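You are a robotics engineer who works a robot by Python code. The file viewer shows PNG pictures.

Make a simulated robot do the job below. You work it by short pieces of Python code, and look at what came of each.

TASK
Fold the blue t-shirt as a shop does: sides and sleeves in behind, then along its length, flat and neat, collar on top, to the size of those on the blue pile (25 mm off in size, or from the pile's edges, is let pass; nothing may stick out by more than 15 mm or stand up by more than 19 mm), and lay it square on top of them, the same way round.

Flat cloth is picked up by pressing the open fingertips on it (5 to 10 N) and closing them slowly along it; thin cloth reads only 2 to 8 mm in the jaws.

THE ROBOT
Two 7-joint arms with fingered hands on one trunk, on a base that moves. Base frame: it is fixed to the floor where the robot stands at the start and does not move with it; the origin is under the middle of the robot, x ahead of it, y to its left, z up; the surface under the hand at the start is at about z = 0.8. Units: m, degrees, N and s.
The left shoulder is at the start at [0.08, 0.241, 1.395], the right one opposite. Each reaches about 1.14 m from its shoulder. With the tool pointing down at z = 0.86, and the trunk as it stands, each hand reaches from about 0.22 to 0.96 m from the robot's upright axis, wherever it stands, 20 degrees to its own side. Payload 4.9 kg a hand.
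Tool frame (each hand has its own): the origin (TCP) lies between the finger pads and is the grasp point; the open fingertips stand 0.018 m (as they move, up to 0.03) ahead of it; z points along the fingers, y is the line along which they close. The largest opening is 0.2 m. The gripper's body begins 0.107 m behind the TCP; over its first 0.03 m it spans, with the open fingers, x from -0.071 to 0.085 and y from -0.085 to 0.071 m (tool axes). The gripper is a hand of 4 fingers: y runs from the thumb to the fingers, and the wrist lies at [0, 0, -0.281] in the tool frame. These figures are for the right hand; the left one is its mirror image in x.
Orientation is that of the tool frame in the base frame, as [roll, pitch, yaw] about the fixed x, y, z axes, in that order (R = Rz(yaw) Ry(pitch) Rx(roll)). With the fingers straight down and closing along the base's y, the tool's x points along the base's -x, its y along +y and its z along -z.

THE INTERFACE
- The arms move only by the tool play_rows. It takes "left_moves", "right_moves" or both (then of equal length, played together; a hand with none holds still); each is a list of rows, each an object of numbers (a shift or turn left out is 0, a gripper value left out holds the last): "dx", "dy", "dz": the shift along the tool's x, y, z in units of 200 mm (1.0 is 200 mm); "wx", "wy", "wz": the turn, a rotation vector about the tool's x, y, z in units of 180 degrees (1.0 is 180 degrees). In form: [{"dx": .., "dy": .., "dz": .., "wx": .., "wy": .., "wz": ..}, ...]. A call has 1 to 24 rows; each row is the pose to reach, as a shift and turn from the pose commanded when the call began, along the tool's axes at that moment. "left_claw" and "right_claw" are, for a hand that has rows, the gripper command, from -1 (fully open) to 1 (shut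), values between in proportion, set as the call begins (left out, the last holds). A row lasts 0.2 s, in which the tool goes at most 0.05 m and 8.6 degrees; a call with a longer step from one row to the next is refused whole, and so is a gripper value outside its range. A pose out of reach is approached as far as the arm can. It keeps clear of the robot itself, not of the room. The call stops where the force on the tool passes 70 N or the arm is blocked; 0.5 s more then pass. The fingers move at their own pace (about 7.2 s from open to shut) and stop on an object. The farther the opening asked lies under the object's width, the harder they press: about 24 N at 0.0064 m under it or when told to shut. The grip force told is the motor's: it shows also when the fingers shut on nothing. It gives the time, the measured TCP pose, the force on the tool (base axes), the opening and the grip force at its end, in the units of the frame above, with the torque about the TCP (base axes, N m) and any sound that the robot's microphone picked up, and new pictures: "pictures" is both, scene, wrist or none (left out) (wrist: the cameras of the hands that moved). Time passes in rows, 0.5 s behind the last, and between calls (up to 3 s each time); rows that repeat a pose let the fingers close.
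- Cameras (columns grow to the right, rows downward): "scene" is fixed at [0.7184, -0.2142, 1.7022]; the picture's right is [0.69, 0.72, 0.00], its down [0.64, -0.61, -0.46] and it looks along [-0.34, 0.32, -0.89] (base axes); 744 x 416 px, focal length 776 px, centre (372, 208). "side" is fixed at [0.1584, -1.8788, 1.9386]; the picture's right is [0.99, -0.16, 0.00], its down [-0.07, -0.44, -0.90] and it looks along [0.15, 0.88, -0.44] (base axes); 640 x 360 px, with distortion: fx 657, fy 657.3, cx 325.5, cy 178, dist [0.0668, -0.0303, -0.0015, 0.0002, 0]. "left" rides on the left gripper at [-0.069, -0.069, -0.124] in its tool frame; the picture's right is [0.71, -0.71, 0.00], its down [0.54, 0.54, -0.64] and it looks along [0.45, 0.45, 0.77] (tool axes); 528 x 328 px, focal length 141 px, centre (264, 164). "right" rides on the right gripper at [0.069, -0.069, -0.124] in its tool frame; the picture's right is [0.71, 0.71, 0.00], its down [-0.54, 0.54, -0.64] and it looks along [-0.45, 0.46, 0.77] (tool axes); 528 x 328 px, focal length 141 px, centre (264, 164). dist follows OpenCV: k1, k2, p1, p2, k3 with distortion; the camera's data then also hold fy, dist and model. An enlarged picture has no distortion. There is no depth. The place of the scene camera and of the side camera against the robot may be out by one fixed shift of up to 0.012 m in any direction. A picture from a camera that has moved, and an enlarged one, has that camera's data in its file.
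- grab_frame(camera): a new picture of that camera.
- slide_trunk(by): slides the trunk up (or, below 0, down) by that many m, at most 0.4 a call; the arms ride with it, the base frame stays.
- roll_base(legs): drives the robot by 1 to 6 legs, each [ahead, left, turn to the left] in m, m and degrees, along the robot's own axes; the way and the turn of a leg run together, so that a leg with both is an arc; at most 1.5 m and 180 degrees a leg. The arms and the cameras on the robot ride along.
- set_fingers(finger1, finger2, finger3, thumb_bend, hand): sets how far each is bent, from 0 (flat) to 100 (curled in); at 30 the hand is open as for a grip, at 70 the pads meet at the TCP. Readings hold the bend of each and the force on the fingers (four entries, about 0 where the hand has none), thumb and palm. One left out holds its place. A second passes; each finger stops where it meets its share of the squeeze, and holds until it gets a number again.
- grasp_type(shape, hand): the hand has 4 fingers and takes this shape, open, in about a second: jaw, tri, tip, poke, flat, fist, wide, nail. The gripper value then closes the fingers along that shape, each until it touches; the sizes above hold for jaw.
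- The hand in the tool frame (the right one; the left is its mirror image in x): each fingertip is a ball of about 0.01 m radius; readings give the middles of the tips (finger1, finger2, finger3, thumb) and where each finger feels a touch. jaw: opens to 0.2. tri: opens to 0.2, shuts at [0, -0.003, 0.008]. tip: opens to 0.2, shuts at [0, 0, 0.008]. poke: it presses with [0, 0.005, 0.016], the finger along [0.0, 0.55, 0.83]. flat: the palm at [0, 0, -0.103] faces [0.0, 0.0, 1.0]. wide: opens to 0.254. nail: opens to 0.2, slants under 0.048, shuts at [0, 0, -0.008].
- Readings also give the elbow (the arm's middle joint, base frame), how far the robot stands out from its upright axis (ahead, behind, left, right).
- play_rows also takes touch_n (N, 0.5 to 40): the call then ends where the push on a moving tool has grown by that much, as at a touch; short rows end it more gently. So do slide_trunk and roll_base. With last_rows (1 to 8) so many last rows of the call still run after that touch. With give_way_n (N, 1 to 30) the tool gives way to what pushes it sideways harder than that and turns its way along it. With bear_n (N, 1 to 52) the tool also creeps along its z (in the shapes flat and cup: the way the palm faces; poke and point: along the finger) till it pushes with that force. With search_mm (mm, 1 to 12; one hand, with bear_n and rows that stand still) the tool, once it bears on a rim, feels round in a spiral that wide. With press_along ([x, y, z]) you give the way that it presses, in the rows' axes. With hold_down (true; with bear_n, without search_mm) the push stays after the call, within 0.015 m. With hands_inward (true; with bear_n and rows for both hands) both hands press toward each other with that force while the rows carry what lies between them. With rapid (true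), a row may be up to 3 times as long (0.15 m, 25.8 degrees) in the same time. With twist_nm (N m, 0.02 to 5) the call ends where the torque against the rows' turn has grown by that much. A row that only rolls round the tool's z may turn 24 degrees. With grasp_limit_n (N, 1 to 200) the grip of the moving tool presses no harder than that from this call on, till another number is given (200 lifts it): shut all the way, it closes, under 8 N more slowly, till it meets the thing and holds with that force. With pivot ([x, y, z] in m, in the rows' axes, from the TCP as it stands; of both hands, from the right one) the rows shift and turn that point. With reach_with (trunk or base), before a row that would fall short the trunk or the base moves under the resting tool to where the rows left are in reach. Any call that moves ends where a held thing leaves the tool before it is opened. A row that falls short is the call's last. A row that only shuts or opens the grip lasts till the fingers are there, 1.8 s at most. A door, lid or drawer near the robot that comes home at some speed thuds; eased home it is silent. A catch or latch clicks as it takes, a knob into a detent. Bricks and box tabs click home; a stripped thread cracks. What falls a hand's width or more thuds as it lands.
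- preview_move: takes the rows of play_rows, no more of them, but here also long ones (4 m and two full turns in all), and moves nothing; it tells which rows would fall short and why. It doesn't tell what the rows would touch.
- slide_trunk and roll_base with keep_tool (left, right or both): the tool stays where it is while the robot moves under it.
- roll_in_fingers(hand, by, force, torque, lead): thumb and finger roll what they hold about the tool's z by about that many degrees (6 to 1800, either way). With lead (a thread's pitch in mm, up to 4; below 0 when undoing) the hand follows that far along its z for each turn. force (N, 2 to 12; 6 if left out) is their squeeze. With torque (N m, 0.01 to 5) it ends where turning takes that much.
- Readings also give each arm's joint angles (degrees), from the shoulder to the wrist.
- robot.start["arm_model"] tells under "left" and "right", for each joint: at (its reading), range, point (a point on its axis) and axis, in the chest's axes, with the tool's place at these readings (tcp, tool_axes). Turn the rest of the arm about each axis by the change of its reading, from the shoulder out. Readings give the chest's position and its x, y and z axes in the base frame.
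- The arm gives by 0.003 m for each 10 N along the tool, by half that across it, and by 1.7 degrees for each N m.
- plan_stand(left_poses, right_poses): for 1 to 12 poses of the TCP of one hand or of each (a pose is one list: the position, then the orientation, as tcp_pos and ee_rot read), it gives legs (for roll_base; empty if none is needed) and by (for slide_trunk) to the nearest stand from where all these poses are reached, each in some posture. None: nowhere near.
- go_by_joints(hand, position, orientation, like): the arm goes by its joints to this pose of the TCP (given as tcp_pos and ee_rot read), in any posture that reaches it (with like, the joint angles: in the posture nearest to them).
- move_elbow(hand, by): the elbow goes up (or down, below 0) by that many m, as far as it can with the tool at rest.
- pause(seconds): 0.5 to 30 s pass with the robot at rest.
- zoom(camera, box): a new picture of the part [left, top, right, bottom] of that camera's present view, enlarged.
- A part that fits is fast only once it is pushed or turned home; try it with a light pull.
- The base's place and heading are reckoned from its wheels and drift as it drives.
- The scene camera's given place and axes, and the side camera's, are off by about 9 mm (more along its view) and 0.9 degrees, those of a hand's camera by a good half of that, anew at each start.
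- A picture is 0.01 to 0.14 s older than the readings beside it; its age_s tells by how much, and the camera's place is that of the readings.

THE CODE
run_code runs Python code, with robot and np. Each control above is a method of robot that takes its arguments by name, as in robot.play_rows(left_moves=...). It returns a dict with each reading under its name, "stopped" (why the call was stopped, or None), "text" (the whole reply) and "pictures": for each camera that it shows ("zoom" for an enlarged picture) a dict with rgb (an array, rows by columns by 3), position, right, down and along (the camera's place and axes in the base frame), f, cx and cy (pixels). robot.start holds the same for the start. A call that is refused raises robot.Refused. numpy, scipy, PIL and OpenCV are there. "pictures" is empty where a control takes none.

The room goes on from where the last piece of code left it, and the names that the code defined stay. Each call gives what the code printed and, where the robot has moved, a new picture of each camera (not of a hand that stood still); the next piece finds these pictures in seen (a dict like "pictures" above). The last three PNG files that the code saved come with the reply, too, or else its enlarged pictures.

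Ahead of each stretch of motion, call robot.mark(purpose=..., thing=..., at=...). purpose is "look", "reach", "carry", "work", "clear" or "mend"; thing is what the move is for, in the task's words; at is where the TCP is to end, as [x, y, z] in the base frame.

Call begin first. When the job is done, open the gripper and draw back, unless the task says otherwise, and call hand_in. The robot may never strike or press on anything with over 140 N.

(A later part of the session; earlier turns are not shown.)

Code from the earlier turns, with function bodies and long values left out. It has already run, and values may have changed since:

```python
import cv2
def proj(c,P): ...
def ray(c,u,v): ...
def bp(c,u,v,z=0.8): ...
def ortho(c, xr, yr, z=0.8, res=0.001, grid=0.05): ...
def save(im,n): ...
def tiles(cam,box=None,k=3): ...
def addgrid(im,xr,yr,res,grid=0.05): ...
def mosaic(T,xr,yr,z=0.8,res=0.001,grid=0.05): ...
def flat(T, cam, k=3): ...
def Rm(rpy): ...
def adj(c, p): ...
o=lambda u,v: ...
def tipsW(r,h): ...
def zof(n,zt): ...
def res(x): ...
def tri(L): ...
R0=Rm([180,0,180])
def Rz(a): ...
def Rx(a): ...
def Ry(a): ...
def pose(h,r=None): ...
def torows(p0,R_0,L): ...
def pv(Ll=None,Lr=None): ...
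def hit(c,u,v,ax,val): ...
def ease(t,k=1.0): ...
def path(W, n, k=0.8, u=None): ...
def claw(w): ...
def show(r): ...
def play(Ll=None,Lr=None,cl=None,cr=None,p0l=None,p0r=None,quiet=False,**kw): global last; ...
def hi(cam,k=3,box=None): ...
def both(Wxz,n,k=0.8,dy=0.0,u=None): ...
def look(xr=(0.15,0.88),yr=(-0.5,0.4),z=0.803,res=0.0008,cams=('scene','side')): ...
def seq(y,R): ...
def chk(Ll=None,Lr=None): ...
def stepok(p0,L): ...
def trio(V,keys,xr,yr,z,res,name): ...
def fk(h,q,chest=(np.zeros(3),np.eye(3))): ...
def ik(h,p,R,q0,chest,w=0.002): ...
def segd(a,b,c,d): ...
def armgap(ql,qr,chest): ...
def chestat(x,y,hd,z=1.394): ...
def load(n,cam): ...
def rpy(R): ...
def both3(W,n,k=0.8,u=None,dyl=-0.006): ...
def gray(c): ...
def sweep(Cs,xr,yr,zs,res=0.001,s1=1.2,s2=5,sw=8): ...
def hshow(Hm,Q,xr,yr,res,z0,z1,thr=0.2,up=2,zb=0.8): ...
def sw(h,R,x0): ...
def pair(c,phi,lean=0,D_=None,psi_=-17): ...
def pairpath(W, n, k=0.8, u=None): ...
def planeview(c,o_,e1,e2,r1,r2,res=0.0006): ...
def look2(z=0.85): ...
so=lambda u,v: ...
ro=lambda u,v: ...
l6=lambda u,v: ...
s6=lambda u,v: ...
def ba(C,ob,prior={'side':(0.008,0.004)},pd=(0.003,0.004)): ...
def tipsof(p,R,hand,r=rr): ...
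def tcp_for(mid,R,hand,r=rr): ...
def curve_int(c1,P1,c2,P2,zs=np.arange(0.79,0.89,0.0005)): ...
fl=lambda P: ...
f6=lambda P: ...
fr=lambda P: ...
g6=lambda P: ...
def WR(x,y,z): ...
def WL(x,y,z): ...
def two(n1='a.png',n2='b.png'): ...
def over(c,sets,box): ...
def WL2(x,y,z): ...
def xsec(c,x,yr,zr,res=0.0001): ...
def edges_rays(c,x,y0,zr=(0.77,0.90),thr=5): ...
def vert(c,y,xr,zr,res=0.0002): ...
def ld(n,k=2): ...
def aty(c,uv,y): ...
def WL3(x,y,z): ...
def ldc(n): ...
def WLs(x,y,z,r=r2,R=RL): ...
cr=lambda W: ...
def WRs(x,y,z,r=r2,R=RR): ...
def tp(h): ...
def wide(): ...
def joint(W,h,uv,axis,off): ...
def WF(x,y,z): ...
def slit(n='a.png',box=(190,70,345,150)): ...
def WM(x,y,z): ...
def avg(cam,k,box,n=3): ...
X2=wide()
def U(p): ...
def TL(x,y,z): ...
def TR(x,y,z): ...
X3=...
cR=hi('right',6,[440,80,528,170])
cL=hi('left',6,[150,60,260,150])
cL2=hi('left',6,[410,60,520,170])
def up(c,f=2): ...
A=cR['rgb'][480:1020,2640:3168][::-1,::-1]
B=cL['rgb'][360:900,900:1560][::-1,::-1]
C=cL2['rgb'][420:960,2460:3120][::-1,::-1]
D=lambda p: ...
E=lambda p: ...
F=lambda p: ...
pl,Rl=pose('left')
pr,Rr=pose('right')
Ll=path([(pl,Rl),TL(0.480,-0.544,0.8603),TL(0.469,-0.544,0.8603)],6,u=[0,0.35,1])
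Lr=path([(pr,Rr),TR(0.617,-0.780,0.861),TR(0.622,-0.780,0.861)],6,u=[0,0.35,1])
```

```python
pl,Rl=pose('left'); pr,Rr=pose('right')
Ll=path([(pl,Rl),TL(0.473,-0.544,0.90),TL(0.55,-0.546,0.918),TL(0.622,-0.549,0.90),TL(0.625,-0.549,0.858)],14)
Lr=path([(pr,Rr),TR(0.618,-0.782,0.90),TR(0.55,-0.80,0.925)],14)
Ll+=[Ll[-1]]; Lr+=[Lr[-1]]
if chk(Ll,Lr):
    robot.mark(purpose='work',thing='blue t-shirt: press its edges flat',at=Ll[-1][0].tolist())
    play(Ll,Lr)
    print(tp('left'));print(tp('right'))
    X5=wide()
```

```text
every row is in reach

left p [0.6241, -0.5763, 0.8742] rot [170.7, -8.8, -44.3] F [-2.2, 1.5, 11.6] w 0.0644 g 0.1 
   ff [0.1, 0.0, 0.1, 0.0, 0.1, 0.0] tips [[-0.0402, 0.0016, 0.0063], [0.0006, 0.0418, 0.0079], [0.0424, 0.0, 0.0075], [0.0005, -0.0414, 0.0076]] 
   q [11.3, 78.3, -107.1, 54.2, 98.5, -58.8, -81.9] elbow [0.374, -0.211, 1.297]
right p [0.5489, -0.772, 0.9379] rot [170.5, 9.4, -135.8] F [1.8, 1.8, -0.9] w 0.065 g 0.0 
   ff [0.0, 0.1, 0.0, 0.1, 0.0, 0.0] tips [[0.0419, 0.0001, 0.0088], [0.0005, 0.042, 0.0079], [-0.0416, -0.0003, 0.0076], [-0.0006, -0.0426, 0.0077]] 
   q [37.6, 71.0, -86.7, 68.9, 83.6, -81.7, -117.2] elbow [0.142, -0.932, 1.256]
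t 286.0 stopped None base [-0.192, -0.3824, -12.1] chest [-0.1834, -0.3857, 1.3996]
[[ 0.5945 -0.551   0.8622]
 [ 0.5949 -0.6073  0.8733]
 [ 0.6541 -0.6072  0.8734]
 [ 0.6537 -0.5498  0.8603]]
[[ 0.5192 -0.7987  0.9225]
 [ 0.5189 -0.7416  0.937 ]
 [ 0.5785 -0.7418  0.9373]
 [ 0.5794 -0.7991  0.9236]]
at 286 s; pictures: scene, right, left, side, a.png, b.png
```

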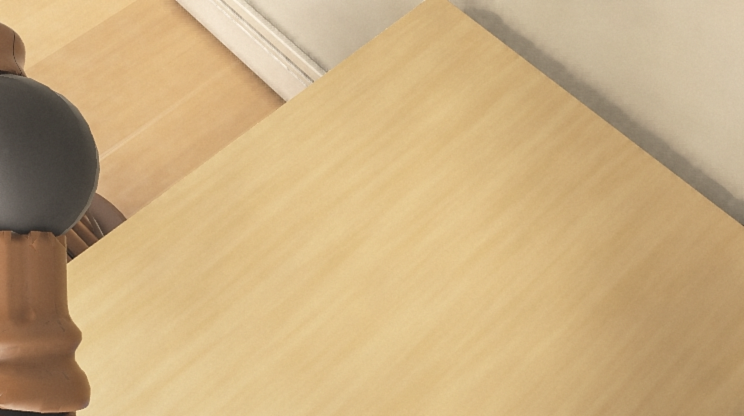

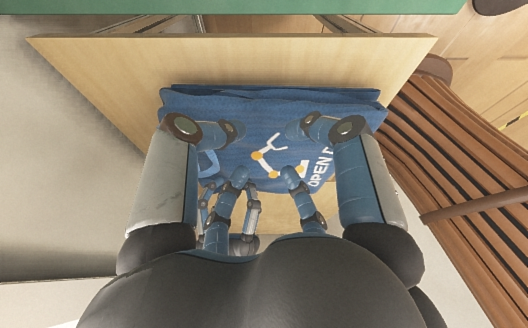

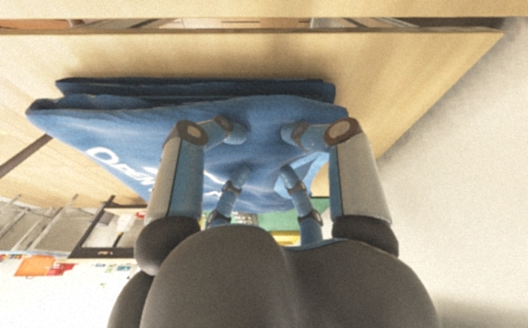

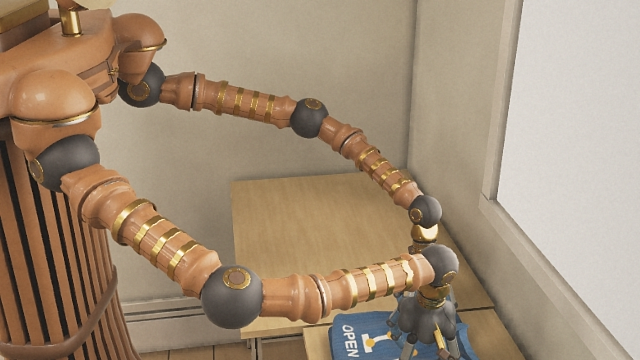

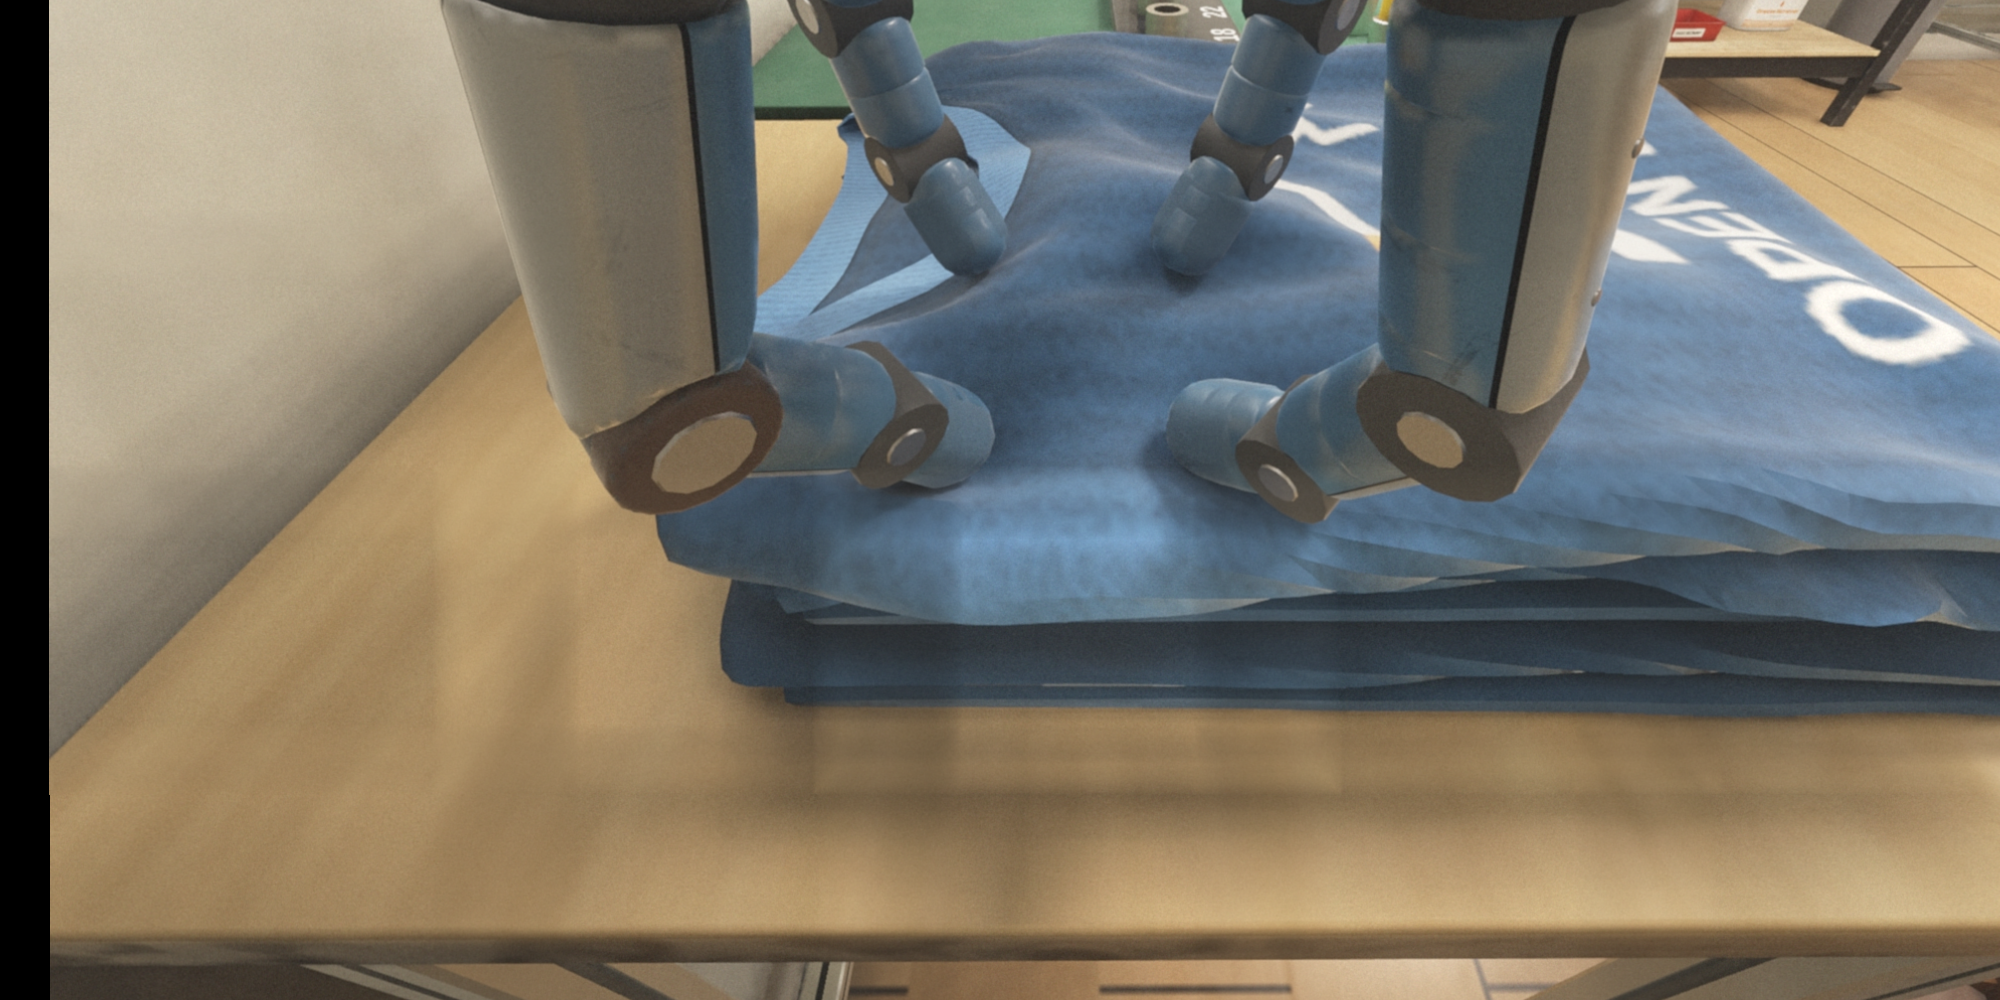

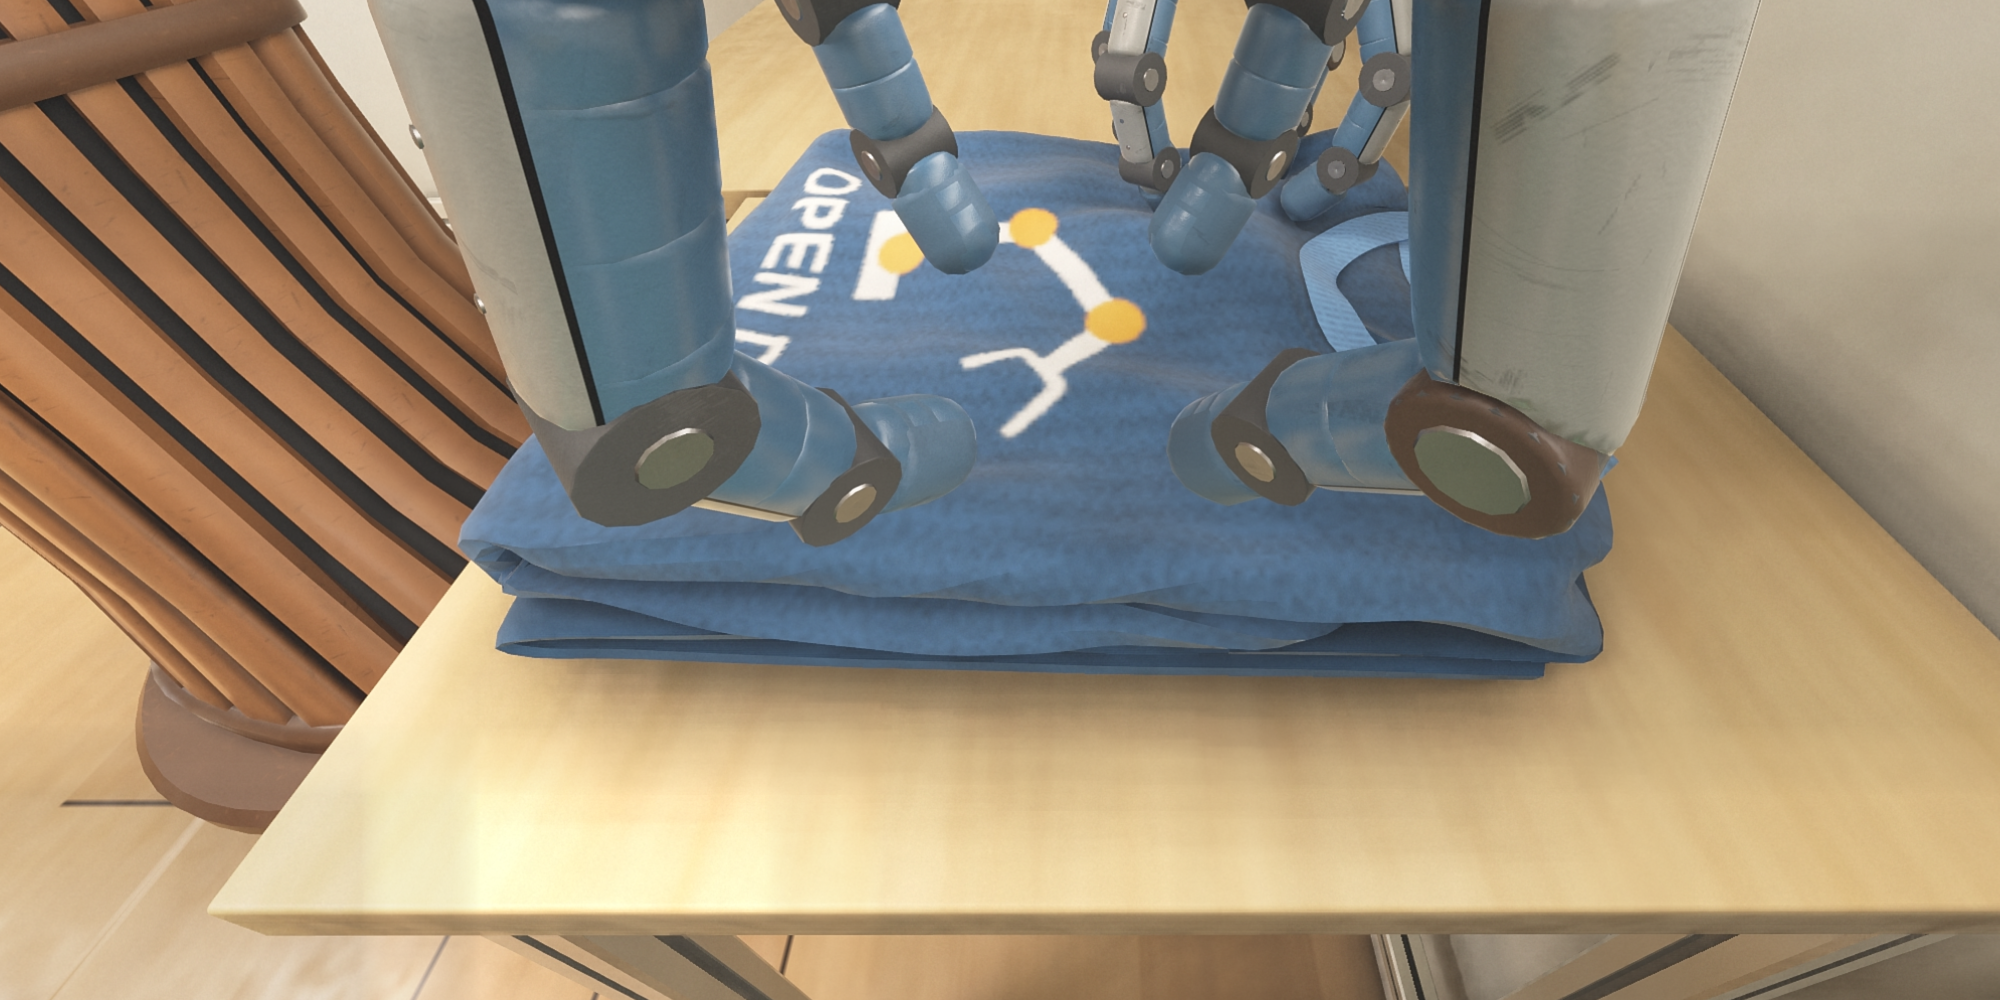

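```python
pl,Rl=pose('left'); pr,Rr=pose('right')
Ll=path([(pl,Rl),TL(0.622,-0.548,0.895),TL(0.555,-0.52,0.925)],8)
robot.mark(purpose='clear',thing='blue t-shirt',at=Ll[-1][0].tolist())
play(Ll,None)
X6=wide()
```

```text
left p [0.554, -0.5478, 0.9362] rot [170.4, -9.6, -44.1] F [-0.7, 0.5, 0.1] w 0.0653 g 0.0 
   ff [0.0, 0.0, 0.0, 0.0, 0.0, 0.0] tips [[-0.0424, -0.0001, 0.0074], [0.0006, 0.0418, 0.0079], [0.0424, 0.0, 0.0075], [-0.0004, -0.0435, 0.0085]] 
   q [22.2, 86.3, -109.8, 80.7, 94.1, -56.8, -65.6] elbow [0.385, -0.125, 1.356]
right p [0.5493, -0.7719, 0.9382] rot [170.5, 9.4, -135.8] F [1.9, 1.1, -1.4] w 0.065 g 0.1 
   ff [0.1, 0.1, 0.0, 0.1, 0.0, 0.1] tips [[0.0419, 0.0001, 0.0088], [0.0005, 0.042, 0.0079], [-0.0416, -0.0003, 0.0076], [-0.0006, -0.0426, 0.0077]] 
   q [37.7, 71.0, -86.7, 69.1, 83.6, -81.8, -117.1] elbow [0.141, -0.933, 1.256]
t 288.1 stopped None base [-0.192, -0.3824, -12.1] chest [-0.1822, -0.3855, 1.3992]
at 288 s; pictures: scene, left, side, a.png, b.png
```

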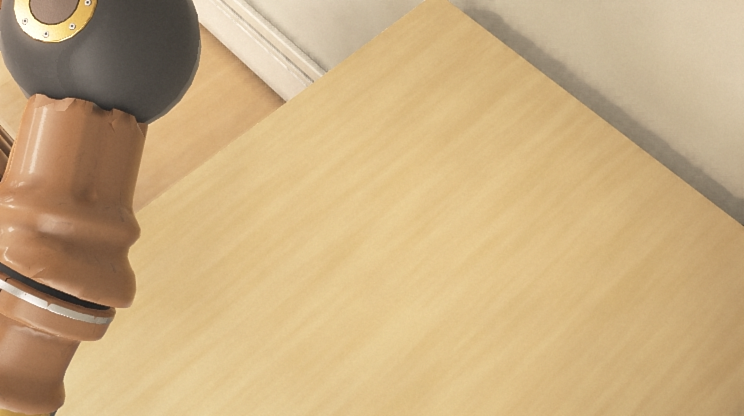

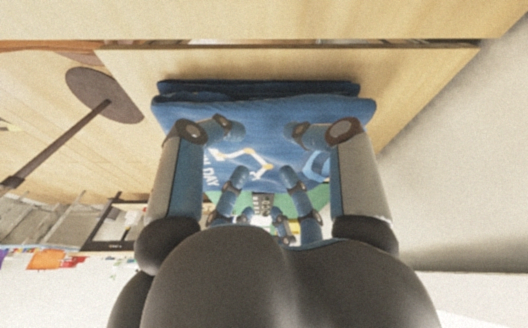

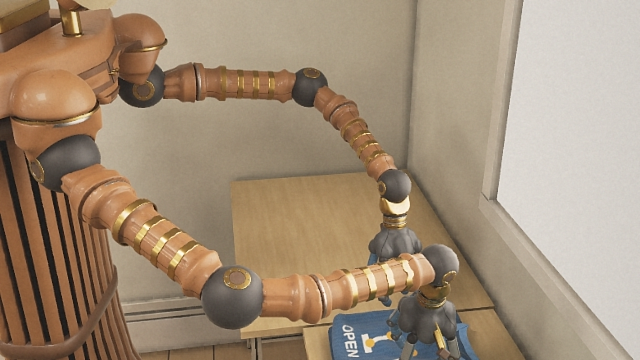

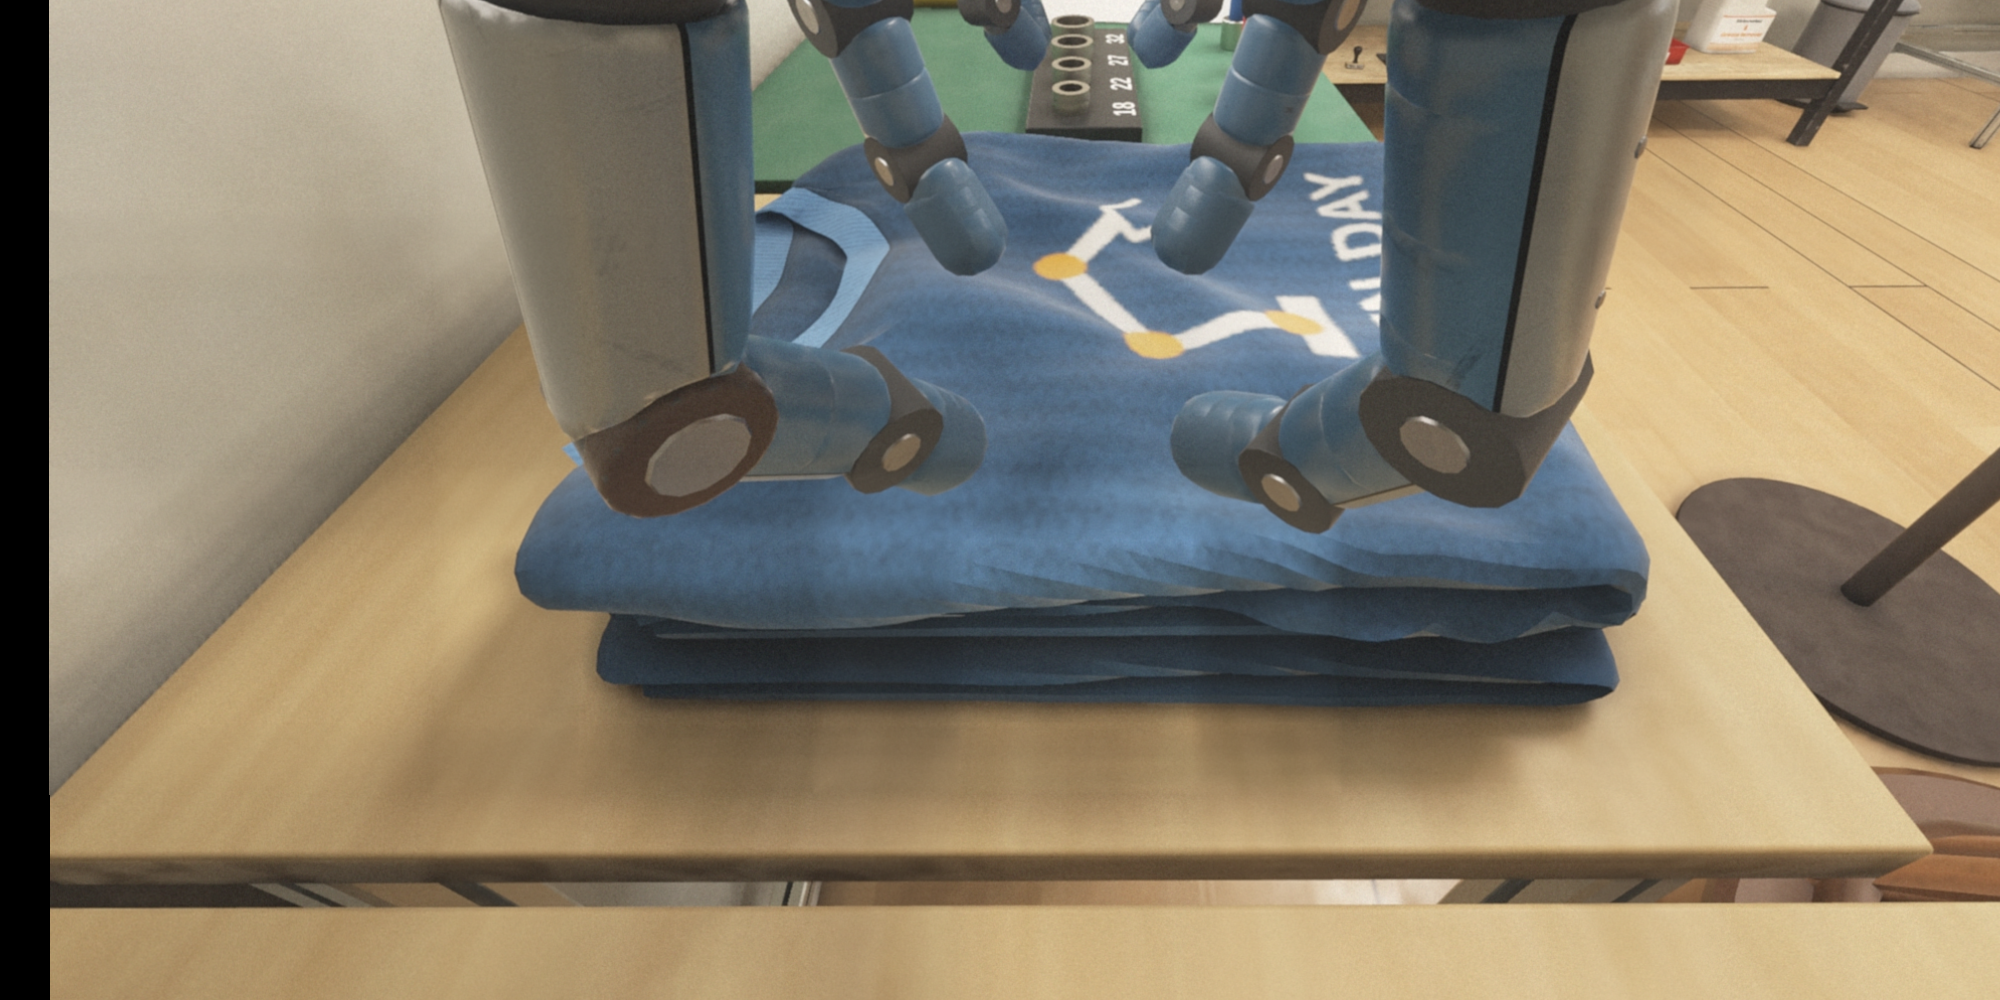

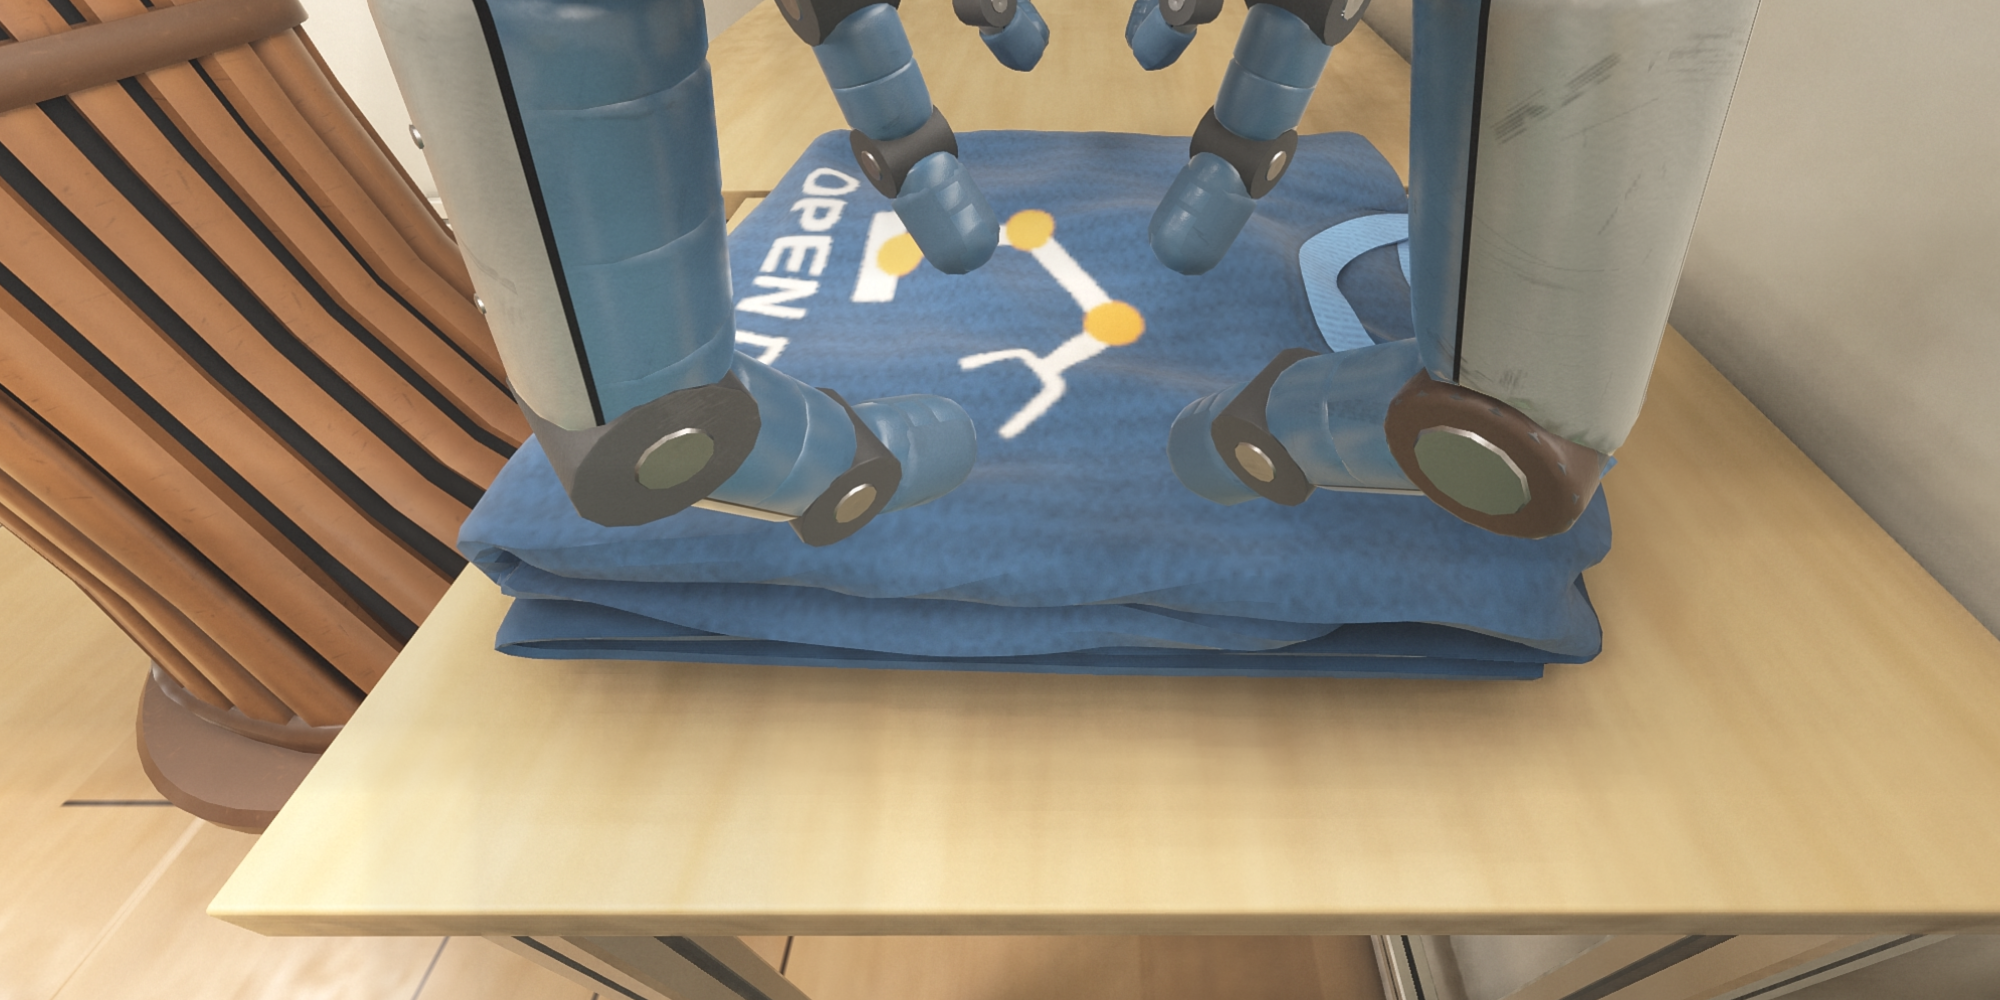

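```python
print('+y ridge from right cam')
for p in [(822,134),(840,130),(980,130),(1050,132),(1120,131),(1170,136),(1320,132),(1355,132)]:
    print(p,[aty(X6['right'],U(p),y) for y in (-0.53,-0.54,-0.55)])
print('-y ridge from left cam')
for p in [(850,144),(980,131),(1030,135),(1100,141),(1180,145),(1340,143),(1375,143)]:
    print(p,[aty(X6['left'],U(p),y) for y in (-0.79,-0.78,-0.77)])
for p in [(960,44),(1030,38),(1100,31),(1180,38),(1350,44)]:
    print('X5',p,[aty(X5['left'],U(p),y) for y in (-0.79,-0.78,-0.77)])
pairs={'j1':((1293,322),(900,254)),'j2':((1153,345),(1030,229)),'j3':((1060,266),(1114,323)),'g1':((1137,201),(1003,436)),'bar1':((1317,297),(852,301)),'collar':((890,246),(1325,318))}
for k,(a,b) in pairs.items():
    print(k,tri([(X6['left'],U(a)),(X6['right'],U(b))]))
print('edges')
print('+y top edge x=.65',tri([(X5['left'],U((1000,624))),(X6['left'],U((800,627)))]))
for p in [(800,627),(1000,608),(1200,595),(1400,586),(1600,582),(1370,641),(1480,641)]:
    print(p,[np.round(bp(X6['left'],*U(p),z=z),4) for z in (0.84,0.85,0.86)])
for p in [(600,583),(850,597),(1050,607),(1300,622),(1580,660),(960,656),(1250,650),(1450,661),(700,638)]:
    print(p,[np.round(bp(X6['right'],*U(p),z=z),4) for z in (0.83,0.84,0.85,0.86)])
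```

```text
+y ridge from right cam
(822, 134) [array([ 0.4067, -0.53  ,  0.868 ]), array([ 0.4107, -0.54  ,  0.8726]), array([ 0.4146, -0.55  ,  0.8772])]
(840, 130) [array([ 0.4173, -0.53  ,  0.8704]), array([ 0.4209, -0.54  ,  0.875 ]), array([ 0.4246, -0.55  ,  0.8795])]
(980, 130) [array([ 0.4954, -0.53  ,  0.8703]), array([ 0.4969, -0.54  ,  0.8749]), array([ 0.4985, -0.55  ,  0.8794])]
(1050, 132) [array([ 0.5344, -0.53  ,  0.8691]), array([ 0.5349, -0.54  ,  0.8737]), array([ 0.5354, -0.55  ,  0.8783])]
(1120, 131) [array([ 0.5736, -0.53  ,  0.8697]), array([ 0.573 , -0.54  ,  0.8742]), array([ 0.5723, -0.55  ,  0.8788])]
(1170, 136) [array([ 0.6017, -0.53  ,  0.8666]), array([ 0.6003, -0.54  ,  0.8713]), array([ 0.599 , -0.55  ,  0.8759])]
(1320, 132) [array([ 0.6854, -0.53  ,  0.869 ]), array([ 0.6817, -0.54  ,  0.8736]), array([ 0.6781, -0.55  ,  0.8781])]
(1355, 132) [array([ 0.705 , -0.53  ,  0.8689]), array([ 0.7008, -0.54  ,  0.8735]), array([ 0.6966, -0.55  ,  0.8781])]
-y ridge from left cam
(850, 144) [array([ 0.6884, -0.79  ,  0.8643]), array([ 0.6848, -0.78  ,  0.869 ]), array([ 0.6812, -0.77  ,  0.8737])]
(980, 131) [array([ 0.6132, -0.79  ,  0.8722]), array([ 0.6116, -0.78  ,  0.8767]), array([ 0.61  , -0.77  ,  0.8811])]
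(1030, 135) [array([ 0.585 , -0.79  ,  0.8697]), array([ 0.5842, -0.78  ,  0.8743]), array([ 0.5833, -0.77  ,  0.8788])]
(1100, 141) [array([ 0.5452, -0.79  ,  0.866 ]), array([ 0.5455, -0.78  ,  0.8706]), array([ 0.5457, -0.77  ,  0.8753])]
(1180, 145) [array([ 0.4994, -0.79  ,  0.8634]), array([ 0.5009, -0.78  ,  0.8682]), array([ 0.5024, -0.77  ,  0.8729])]
(1340, 143) [array([ 0.4083, -0.79  ,  0.8646]), array([ 0.4123, -0.78  ,  0.8693]), array([ 0.4162, -0.77  ,  0.8739])]
(1375, 143) [array([ 0.3884, -0.79  ,  0.8645]), array([ 0.3929, -0.78  ,  0.8692]), array([ 0.3973, -0.77  ,  0.8739])]
X5 (960, 44) [array([ 0.6839, -0.79  ,  0.8651]), array([ 0.6822, -0.78  ,  0.8684]), array([ 0.6805, -0.77  ,  0.8717])]
X5 (1030, 38) [array([ 0.6499, -0.79  ,  0.8681]), array([ 0.6492, -0.78  ,  0.8713]), array([ 0.6485, -0.77  ,  0.8746])]
X5 (1100, 31) [array([ 0.6162, -0.79  ,  0.8716]), array([ 0.6165, -0.78  ,  0.8747]), array([ 0.6168, -0.77  ,  0.8778])]
X5 (1180, 38) [array([ 0.5777, -0.79  ,  0.8684]), array([ 0.5791, -0.78  ,  0.8716]), array([ 0.5805, -0.77  ,  0.8749])]
X5 (1350, 44) [array([ 0.4952, -0.79  ,  0.8658]), array([ 0.499 , -0.78  ,  0.8691]), array([ 0.5028, -0.77  ,  0.8724])]
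j1 (array([ 0.47090292, -0.63625222,  0.85928868]), [array([-0.1,  0. ]), array([-0.1, -0. ])])
j2 (array([ 0.52814873, -0.61952514,  0.86180609]), [array([-0.3,  0. ]), array([-0.2, -0. ])])
j3 (array([ 0.56499127, -0.68007182,  0.85588404]), [array([-0.5, -0. ]), array([-0.6,  0. ])])
g1 (array([ 0.52620951, -0.73872337,  0.85615705]), [array([-1.2,  0.1]), array([-1.8, -0.2])])
bar1 (array([ 0.45401025, -0.6611131 ,  0.85249578]), [array([ 1.3, -0.5]), array([1.3, 0.5])])
collar (array([ 0.64410865, -0.68667412,  0.8631441 ]), [array([3.2, 1.3]), array([ 3.9, -1.4])])
edges
+y top edge x=.65 (array([ 0.64317147, -0.53073468,  0.82113849]), [array([-0.6,  7.4]), array([ 1.1, -5.4])])
(800, 627) [array([ 0.6357, -0.5226,  0.84  ]), array([ 0.6316, -0.5173,  0.85  ]), array([ 0.6275, -0.5121,  0.86  ])]
(1000, 608) [array([ 0.5789, -0.5284,  0.84  ]), array([ 0.5777, -0.5228,  0.85  ]), array([ 0.5765, -0.5173,  0.86  ])]
(1200, 595) [array([ 0.5199, -0.5325,  0.84  ]), array([ 0.5217, -0.5268,  0.85  ]), array([ 0.5234, -0.521 ,  0.86  ])]
(1400, 586) [array([ 0.4597, -0.5355,  0.84  ]), array([ 0.4644, -0.5296,  0.85  ]), array([ 0.4692, -0.5237,  0.86  ])]
(1600, 582) [array([ 0.3991, -0.5369,  0.84  ]), array([ 0.4069, -0.531 ,  0.85  ]), array([ 0.4147, -0.525 ,  0.86  ])]
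(1370, 641) [array([ 0.474, -0.519,  0.84 ]), array([ 0.4781, -0.514 ,  0.85  ]), array([ 0.4821, -0.5089,  0.86  ])]
(1480, 641) [array([ 0.4432, -0.5191,  0.84  ]), array([ 0.4488, -0.5141,  0.85  ]), array([ 0.4543, -0.509 ,  0.86  ])]
(600, 583) [array([ 0.4011, -0.7752,  0.83  ]), array([ 0.4083, -0.7811,  0.84  ]), array([ 0.4156, -0.7869,  0.85  ]), array([ 0.4229, -0.7927,  0.86  ])]
(850, 597) [array([ 0.4805, -0.7799,  0.83  ]), array([ 0.4839, -0.7855,  0.84  ]), array([ 0.4873, -0.7911,  0.85  ]), array([ 0.4907, -0.7967,  0.86  ])]
(1050, 607) [array([ 0.542 , -0.7831,  0.83  ]), array([ 0.5425, -0.7885,  0.84  ]), array([ 0.5429, -0.794 ,  0.85  ]), array([ 0.5434, -0.7994,  0.86  ])]
(1300, 622) [array([ 0.6168, -0.7878,  0.83  ]), array([ 0.6136, -0.793 ,  0.84  ]), array([ 0.6104, -0.7982,  0.85  ]), array([ 0.6073, -0.8034,  0.86  ])]
(1580, 660) [array([ 0.6939, -0.7988,  0.83  ]), array([ 0.687 , -0.8035,  0.84  ]), array([ 0.6802, -0.8082,  0.85  ]), array([ 0.6733, -0.8129,  0.86  ])]
(960, 656) [array([ 0.5167, -0.7976,  0.83  ]), array([ 0.5184, -0.8024,  0.84  ]), array([ 0.52  , -0.8071,  0.85  ]), array([ 0.5217, -0.8119,  0.86  ])]
(1250, 650) [array([ 0.6002, -0.796 ,  0.83  ]), array([ 0.5979, -0.8008,  0.84  ]), array([ 0.5955, -0.8056,  0.85  ]), array([ 0.5932, -0.8104,  0.86  ])]
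(1450, 661) [array([ 0.6567, -0.7991,  0.83  ]), array([ 0.6516, -0.8038,  0.84  ]), array([ 0.6465, -0.8084,  0.85  ]), array([ 0.6414, -0.8131,  0.86  ])]
(700, 638) [array([ 0.4398, -0.7924,  0.83  ]), array([ 0.4452, -0.7974,  0.84  ]), array([ 0.4506, -0.8024,  0.85  ]), array([ 0.4559, -0.8074,  0.86  ])]
at 288 s; pictures: none, as the robot has not moved
```

```python
pl,Rl=pose('left'); pr,Rr=pose('right')
RLf=Rx(0)@Rz(135)@R0; RRf=Rx(0)@Rz(45)@R0
Ll=path([(pl,Rl),(np.array([0.53,-0.525,1.02]),Rx(-7)@Rz(135)@R0),(np.array([0.43,-0.47,1.10]),RLf)],13)
Lr=path([(pr,Rr),(np.array([0.52,-0.79,1.02]),Rx(7)@Rz(45)@R0),(np.array([0.41,-0.83,1.10]),RRf)],13)
if chk(Ll,Lr):
    robot.mark(purpose='clear',thing='blue t-shirt',at=Ll[-1][0].tolist())
    play(Ll,Lr,-1,-1)
```

```text
every row is in reach

left p [0.4305, -0.4702, 1.1003] rot [179.8, 0.0, -44.8] F [0.4, -0.8, -3.0] w 0.1993 g 0.0 
   ff [0.0, 0.1, 0.0, 0.1, 0.0, 0.1] tips [[-0.1093, 0.0008, 0.0079], [-0.0003, 0.1099, 0.0079], [0.1095, -0.0003, 0.0078], [-0.0008, -0.1104, 0.0076]] 
   q [29.4, 105.1, -104.6, 108.2, 100.2, -71.5, -47.3] elbow [0.366, -0.074, 1.506]
right p [0.41, -0.83, 1.1] rot [179.9, 0.0, -135.2] F [0.6, 0.7, -0.9] w 0.1987 g 0.1 
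   ff [0.0, 0.0, 0.1, 0.0, 0.0, 0.1] tips [[0.1102, 0.0004, 0.0084], [-0.0005, 0.1101, 0.0084], [-0.1093, 0.0002, 0.0076], [-0.0002, -0.1105, 0.0079]] 
   q [55.5, 83.6, -86.4, 103.4, 84.4, -94.9, -99.6] elbow [0.044, -1.031, 1.352]
t 291.1 stopped None base [-0.192, -0.3824, -12.1] chest [-0.1836, -0.3856, 1.3997]
at 291 s; pictures: scene, right, left, side
```

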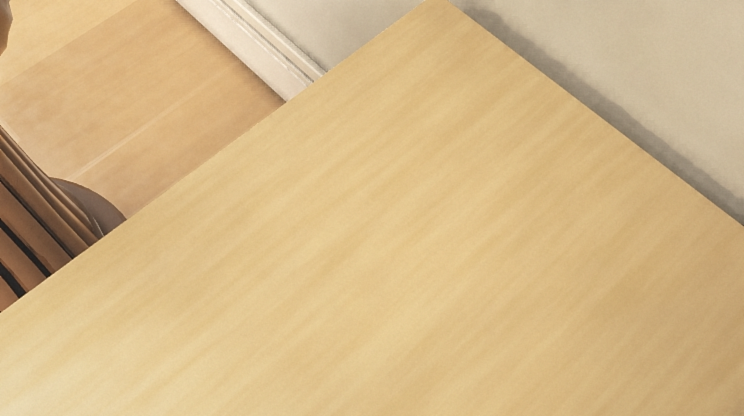

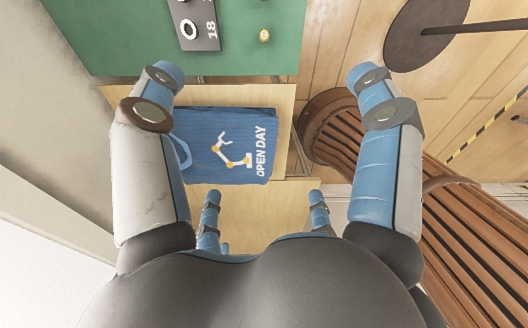

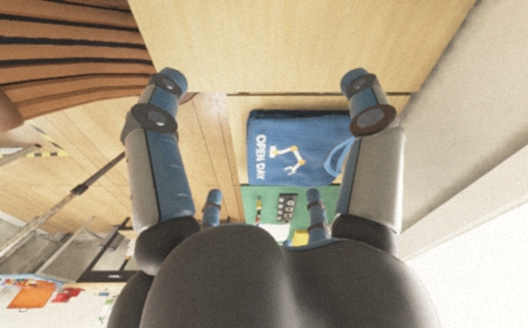

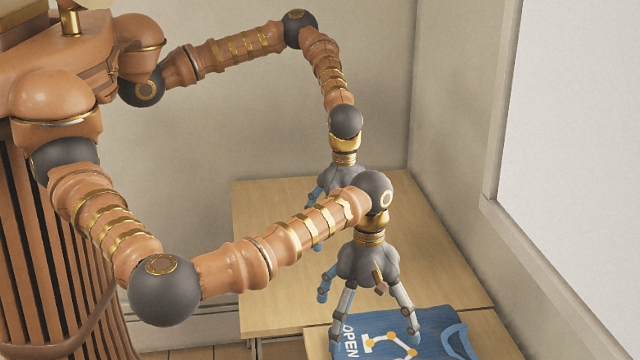

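```python
ZL=hi('left',6,[220,80,380,210]); ZR=hi('right',6,[150,80,310,210])
oL=ortho(ZL,(0.33,0.78),(-0.85,-0.47),z=0.855,res=0.0005)
oR=ortho(ZR,(0.33,0.78),(-0.85,-0.47),z=0.855,res=0.0005)
save(np.hstack([oL,oR]),'g.png')
z=robot.zoom(camera='side',box=[300,280,520,360])['pictures']['zoom']; save(z['rgb'],'h.png')
```

```text
at 291 s; pictures: g.png, h.png
```

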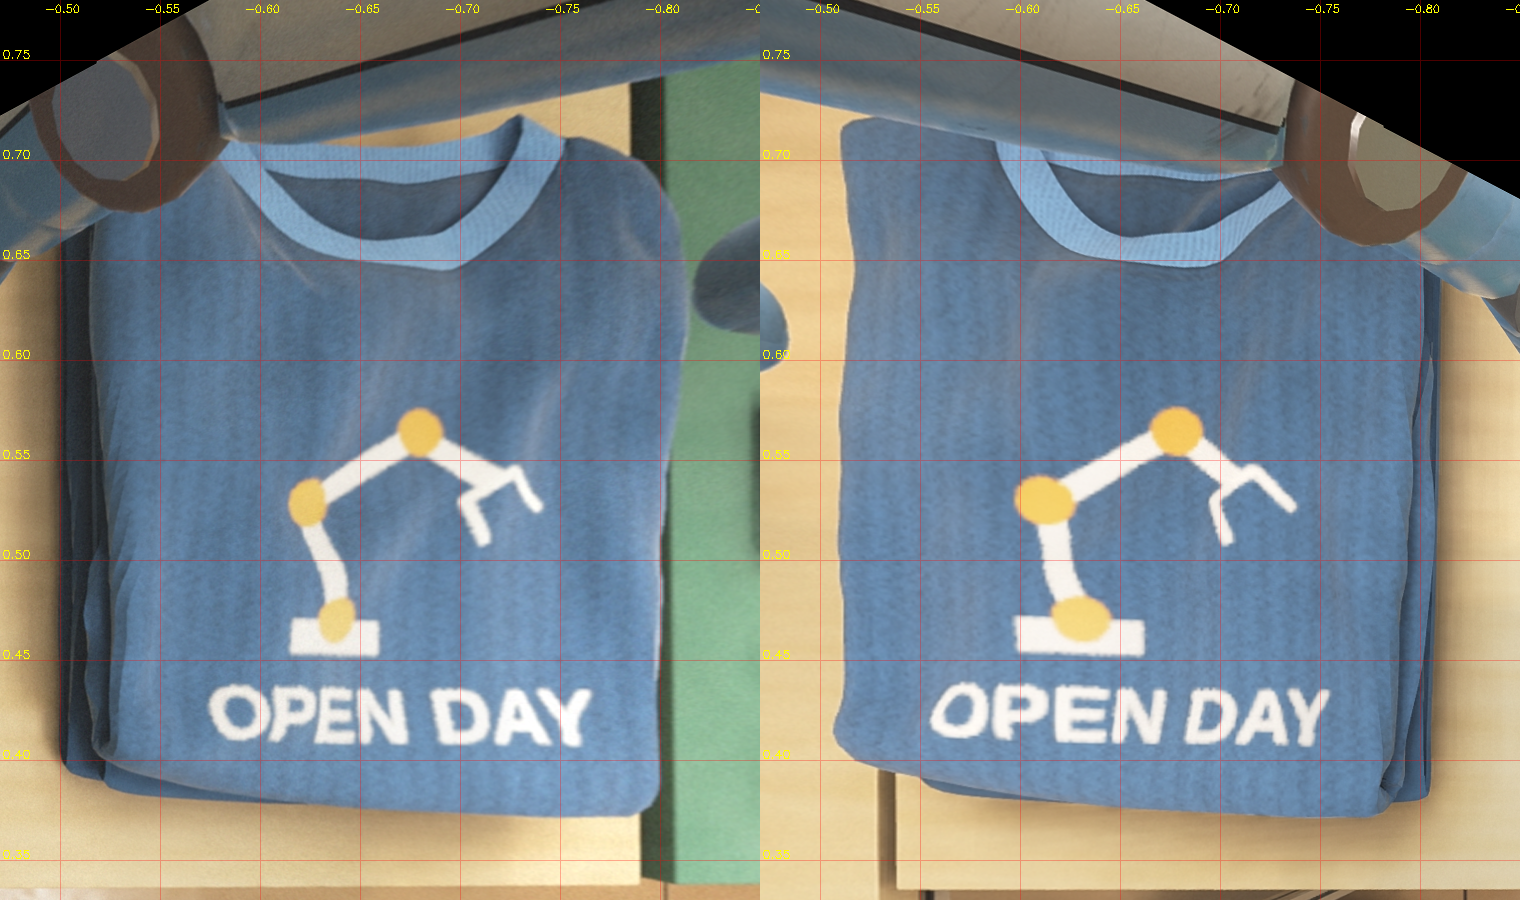

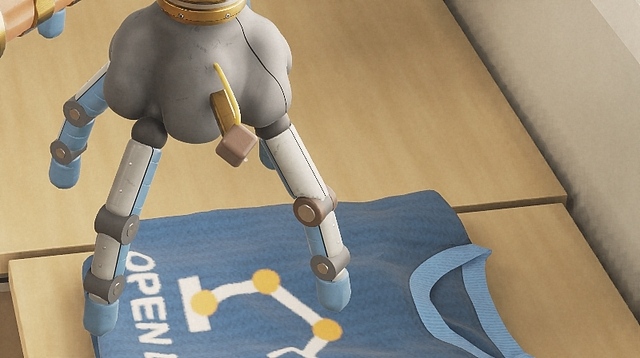

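Request:
hand_in()

```text
Handed in.
```

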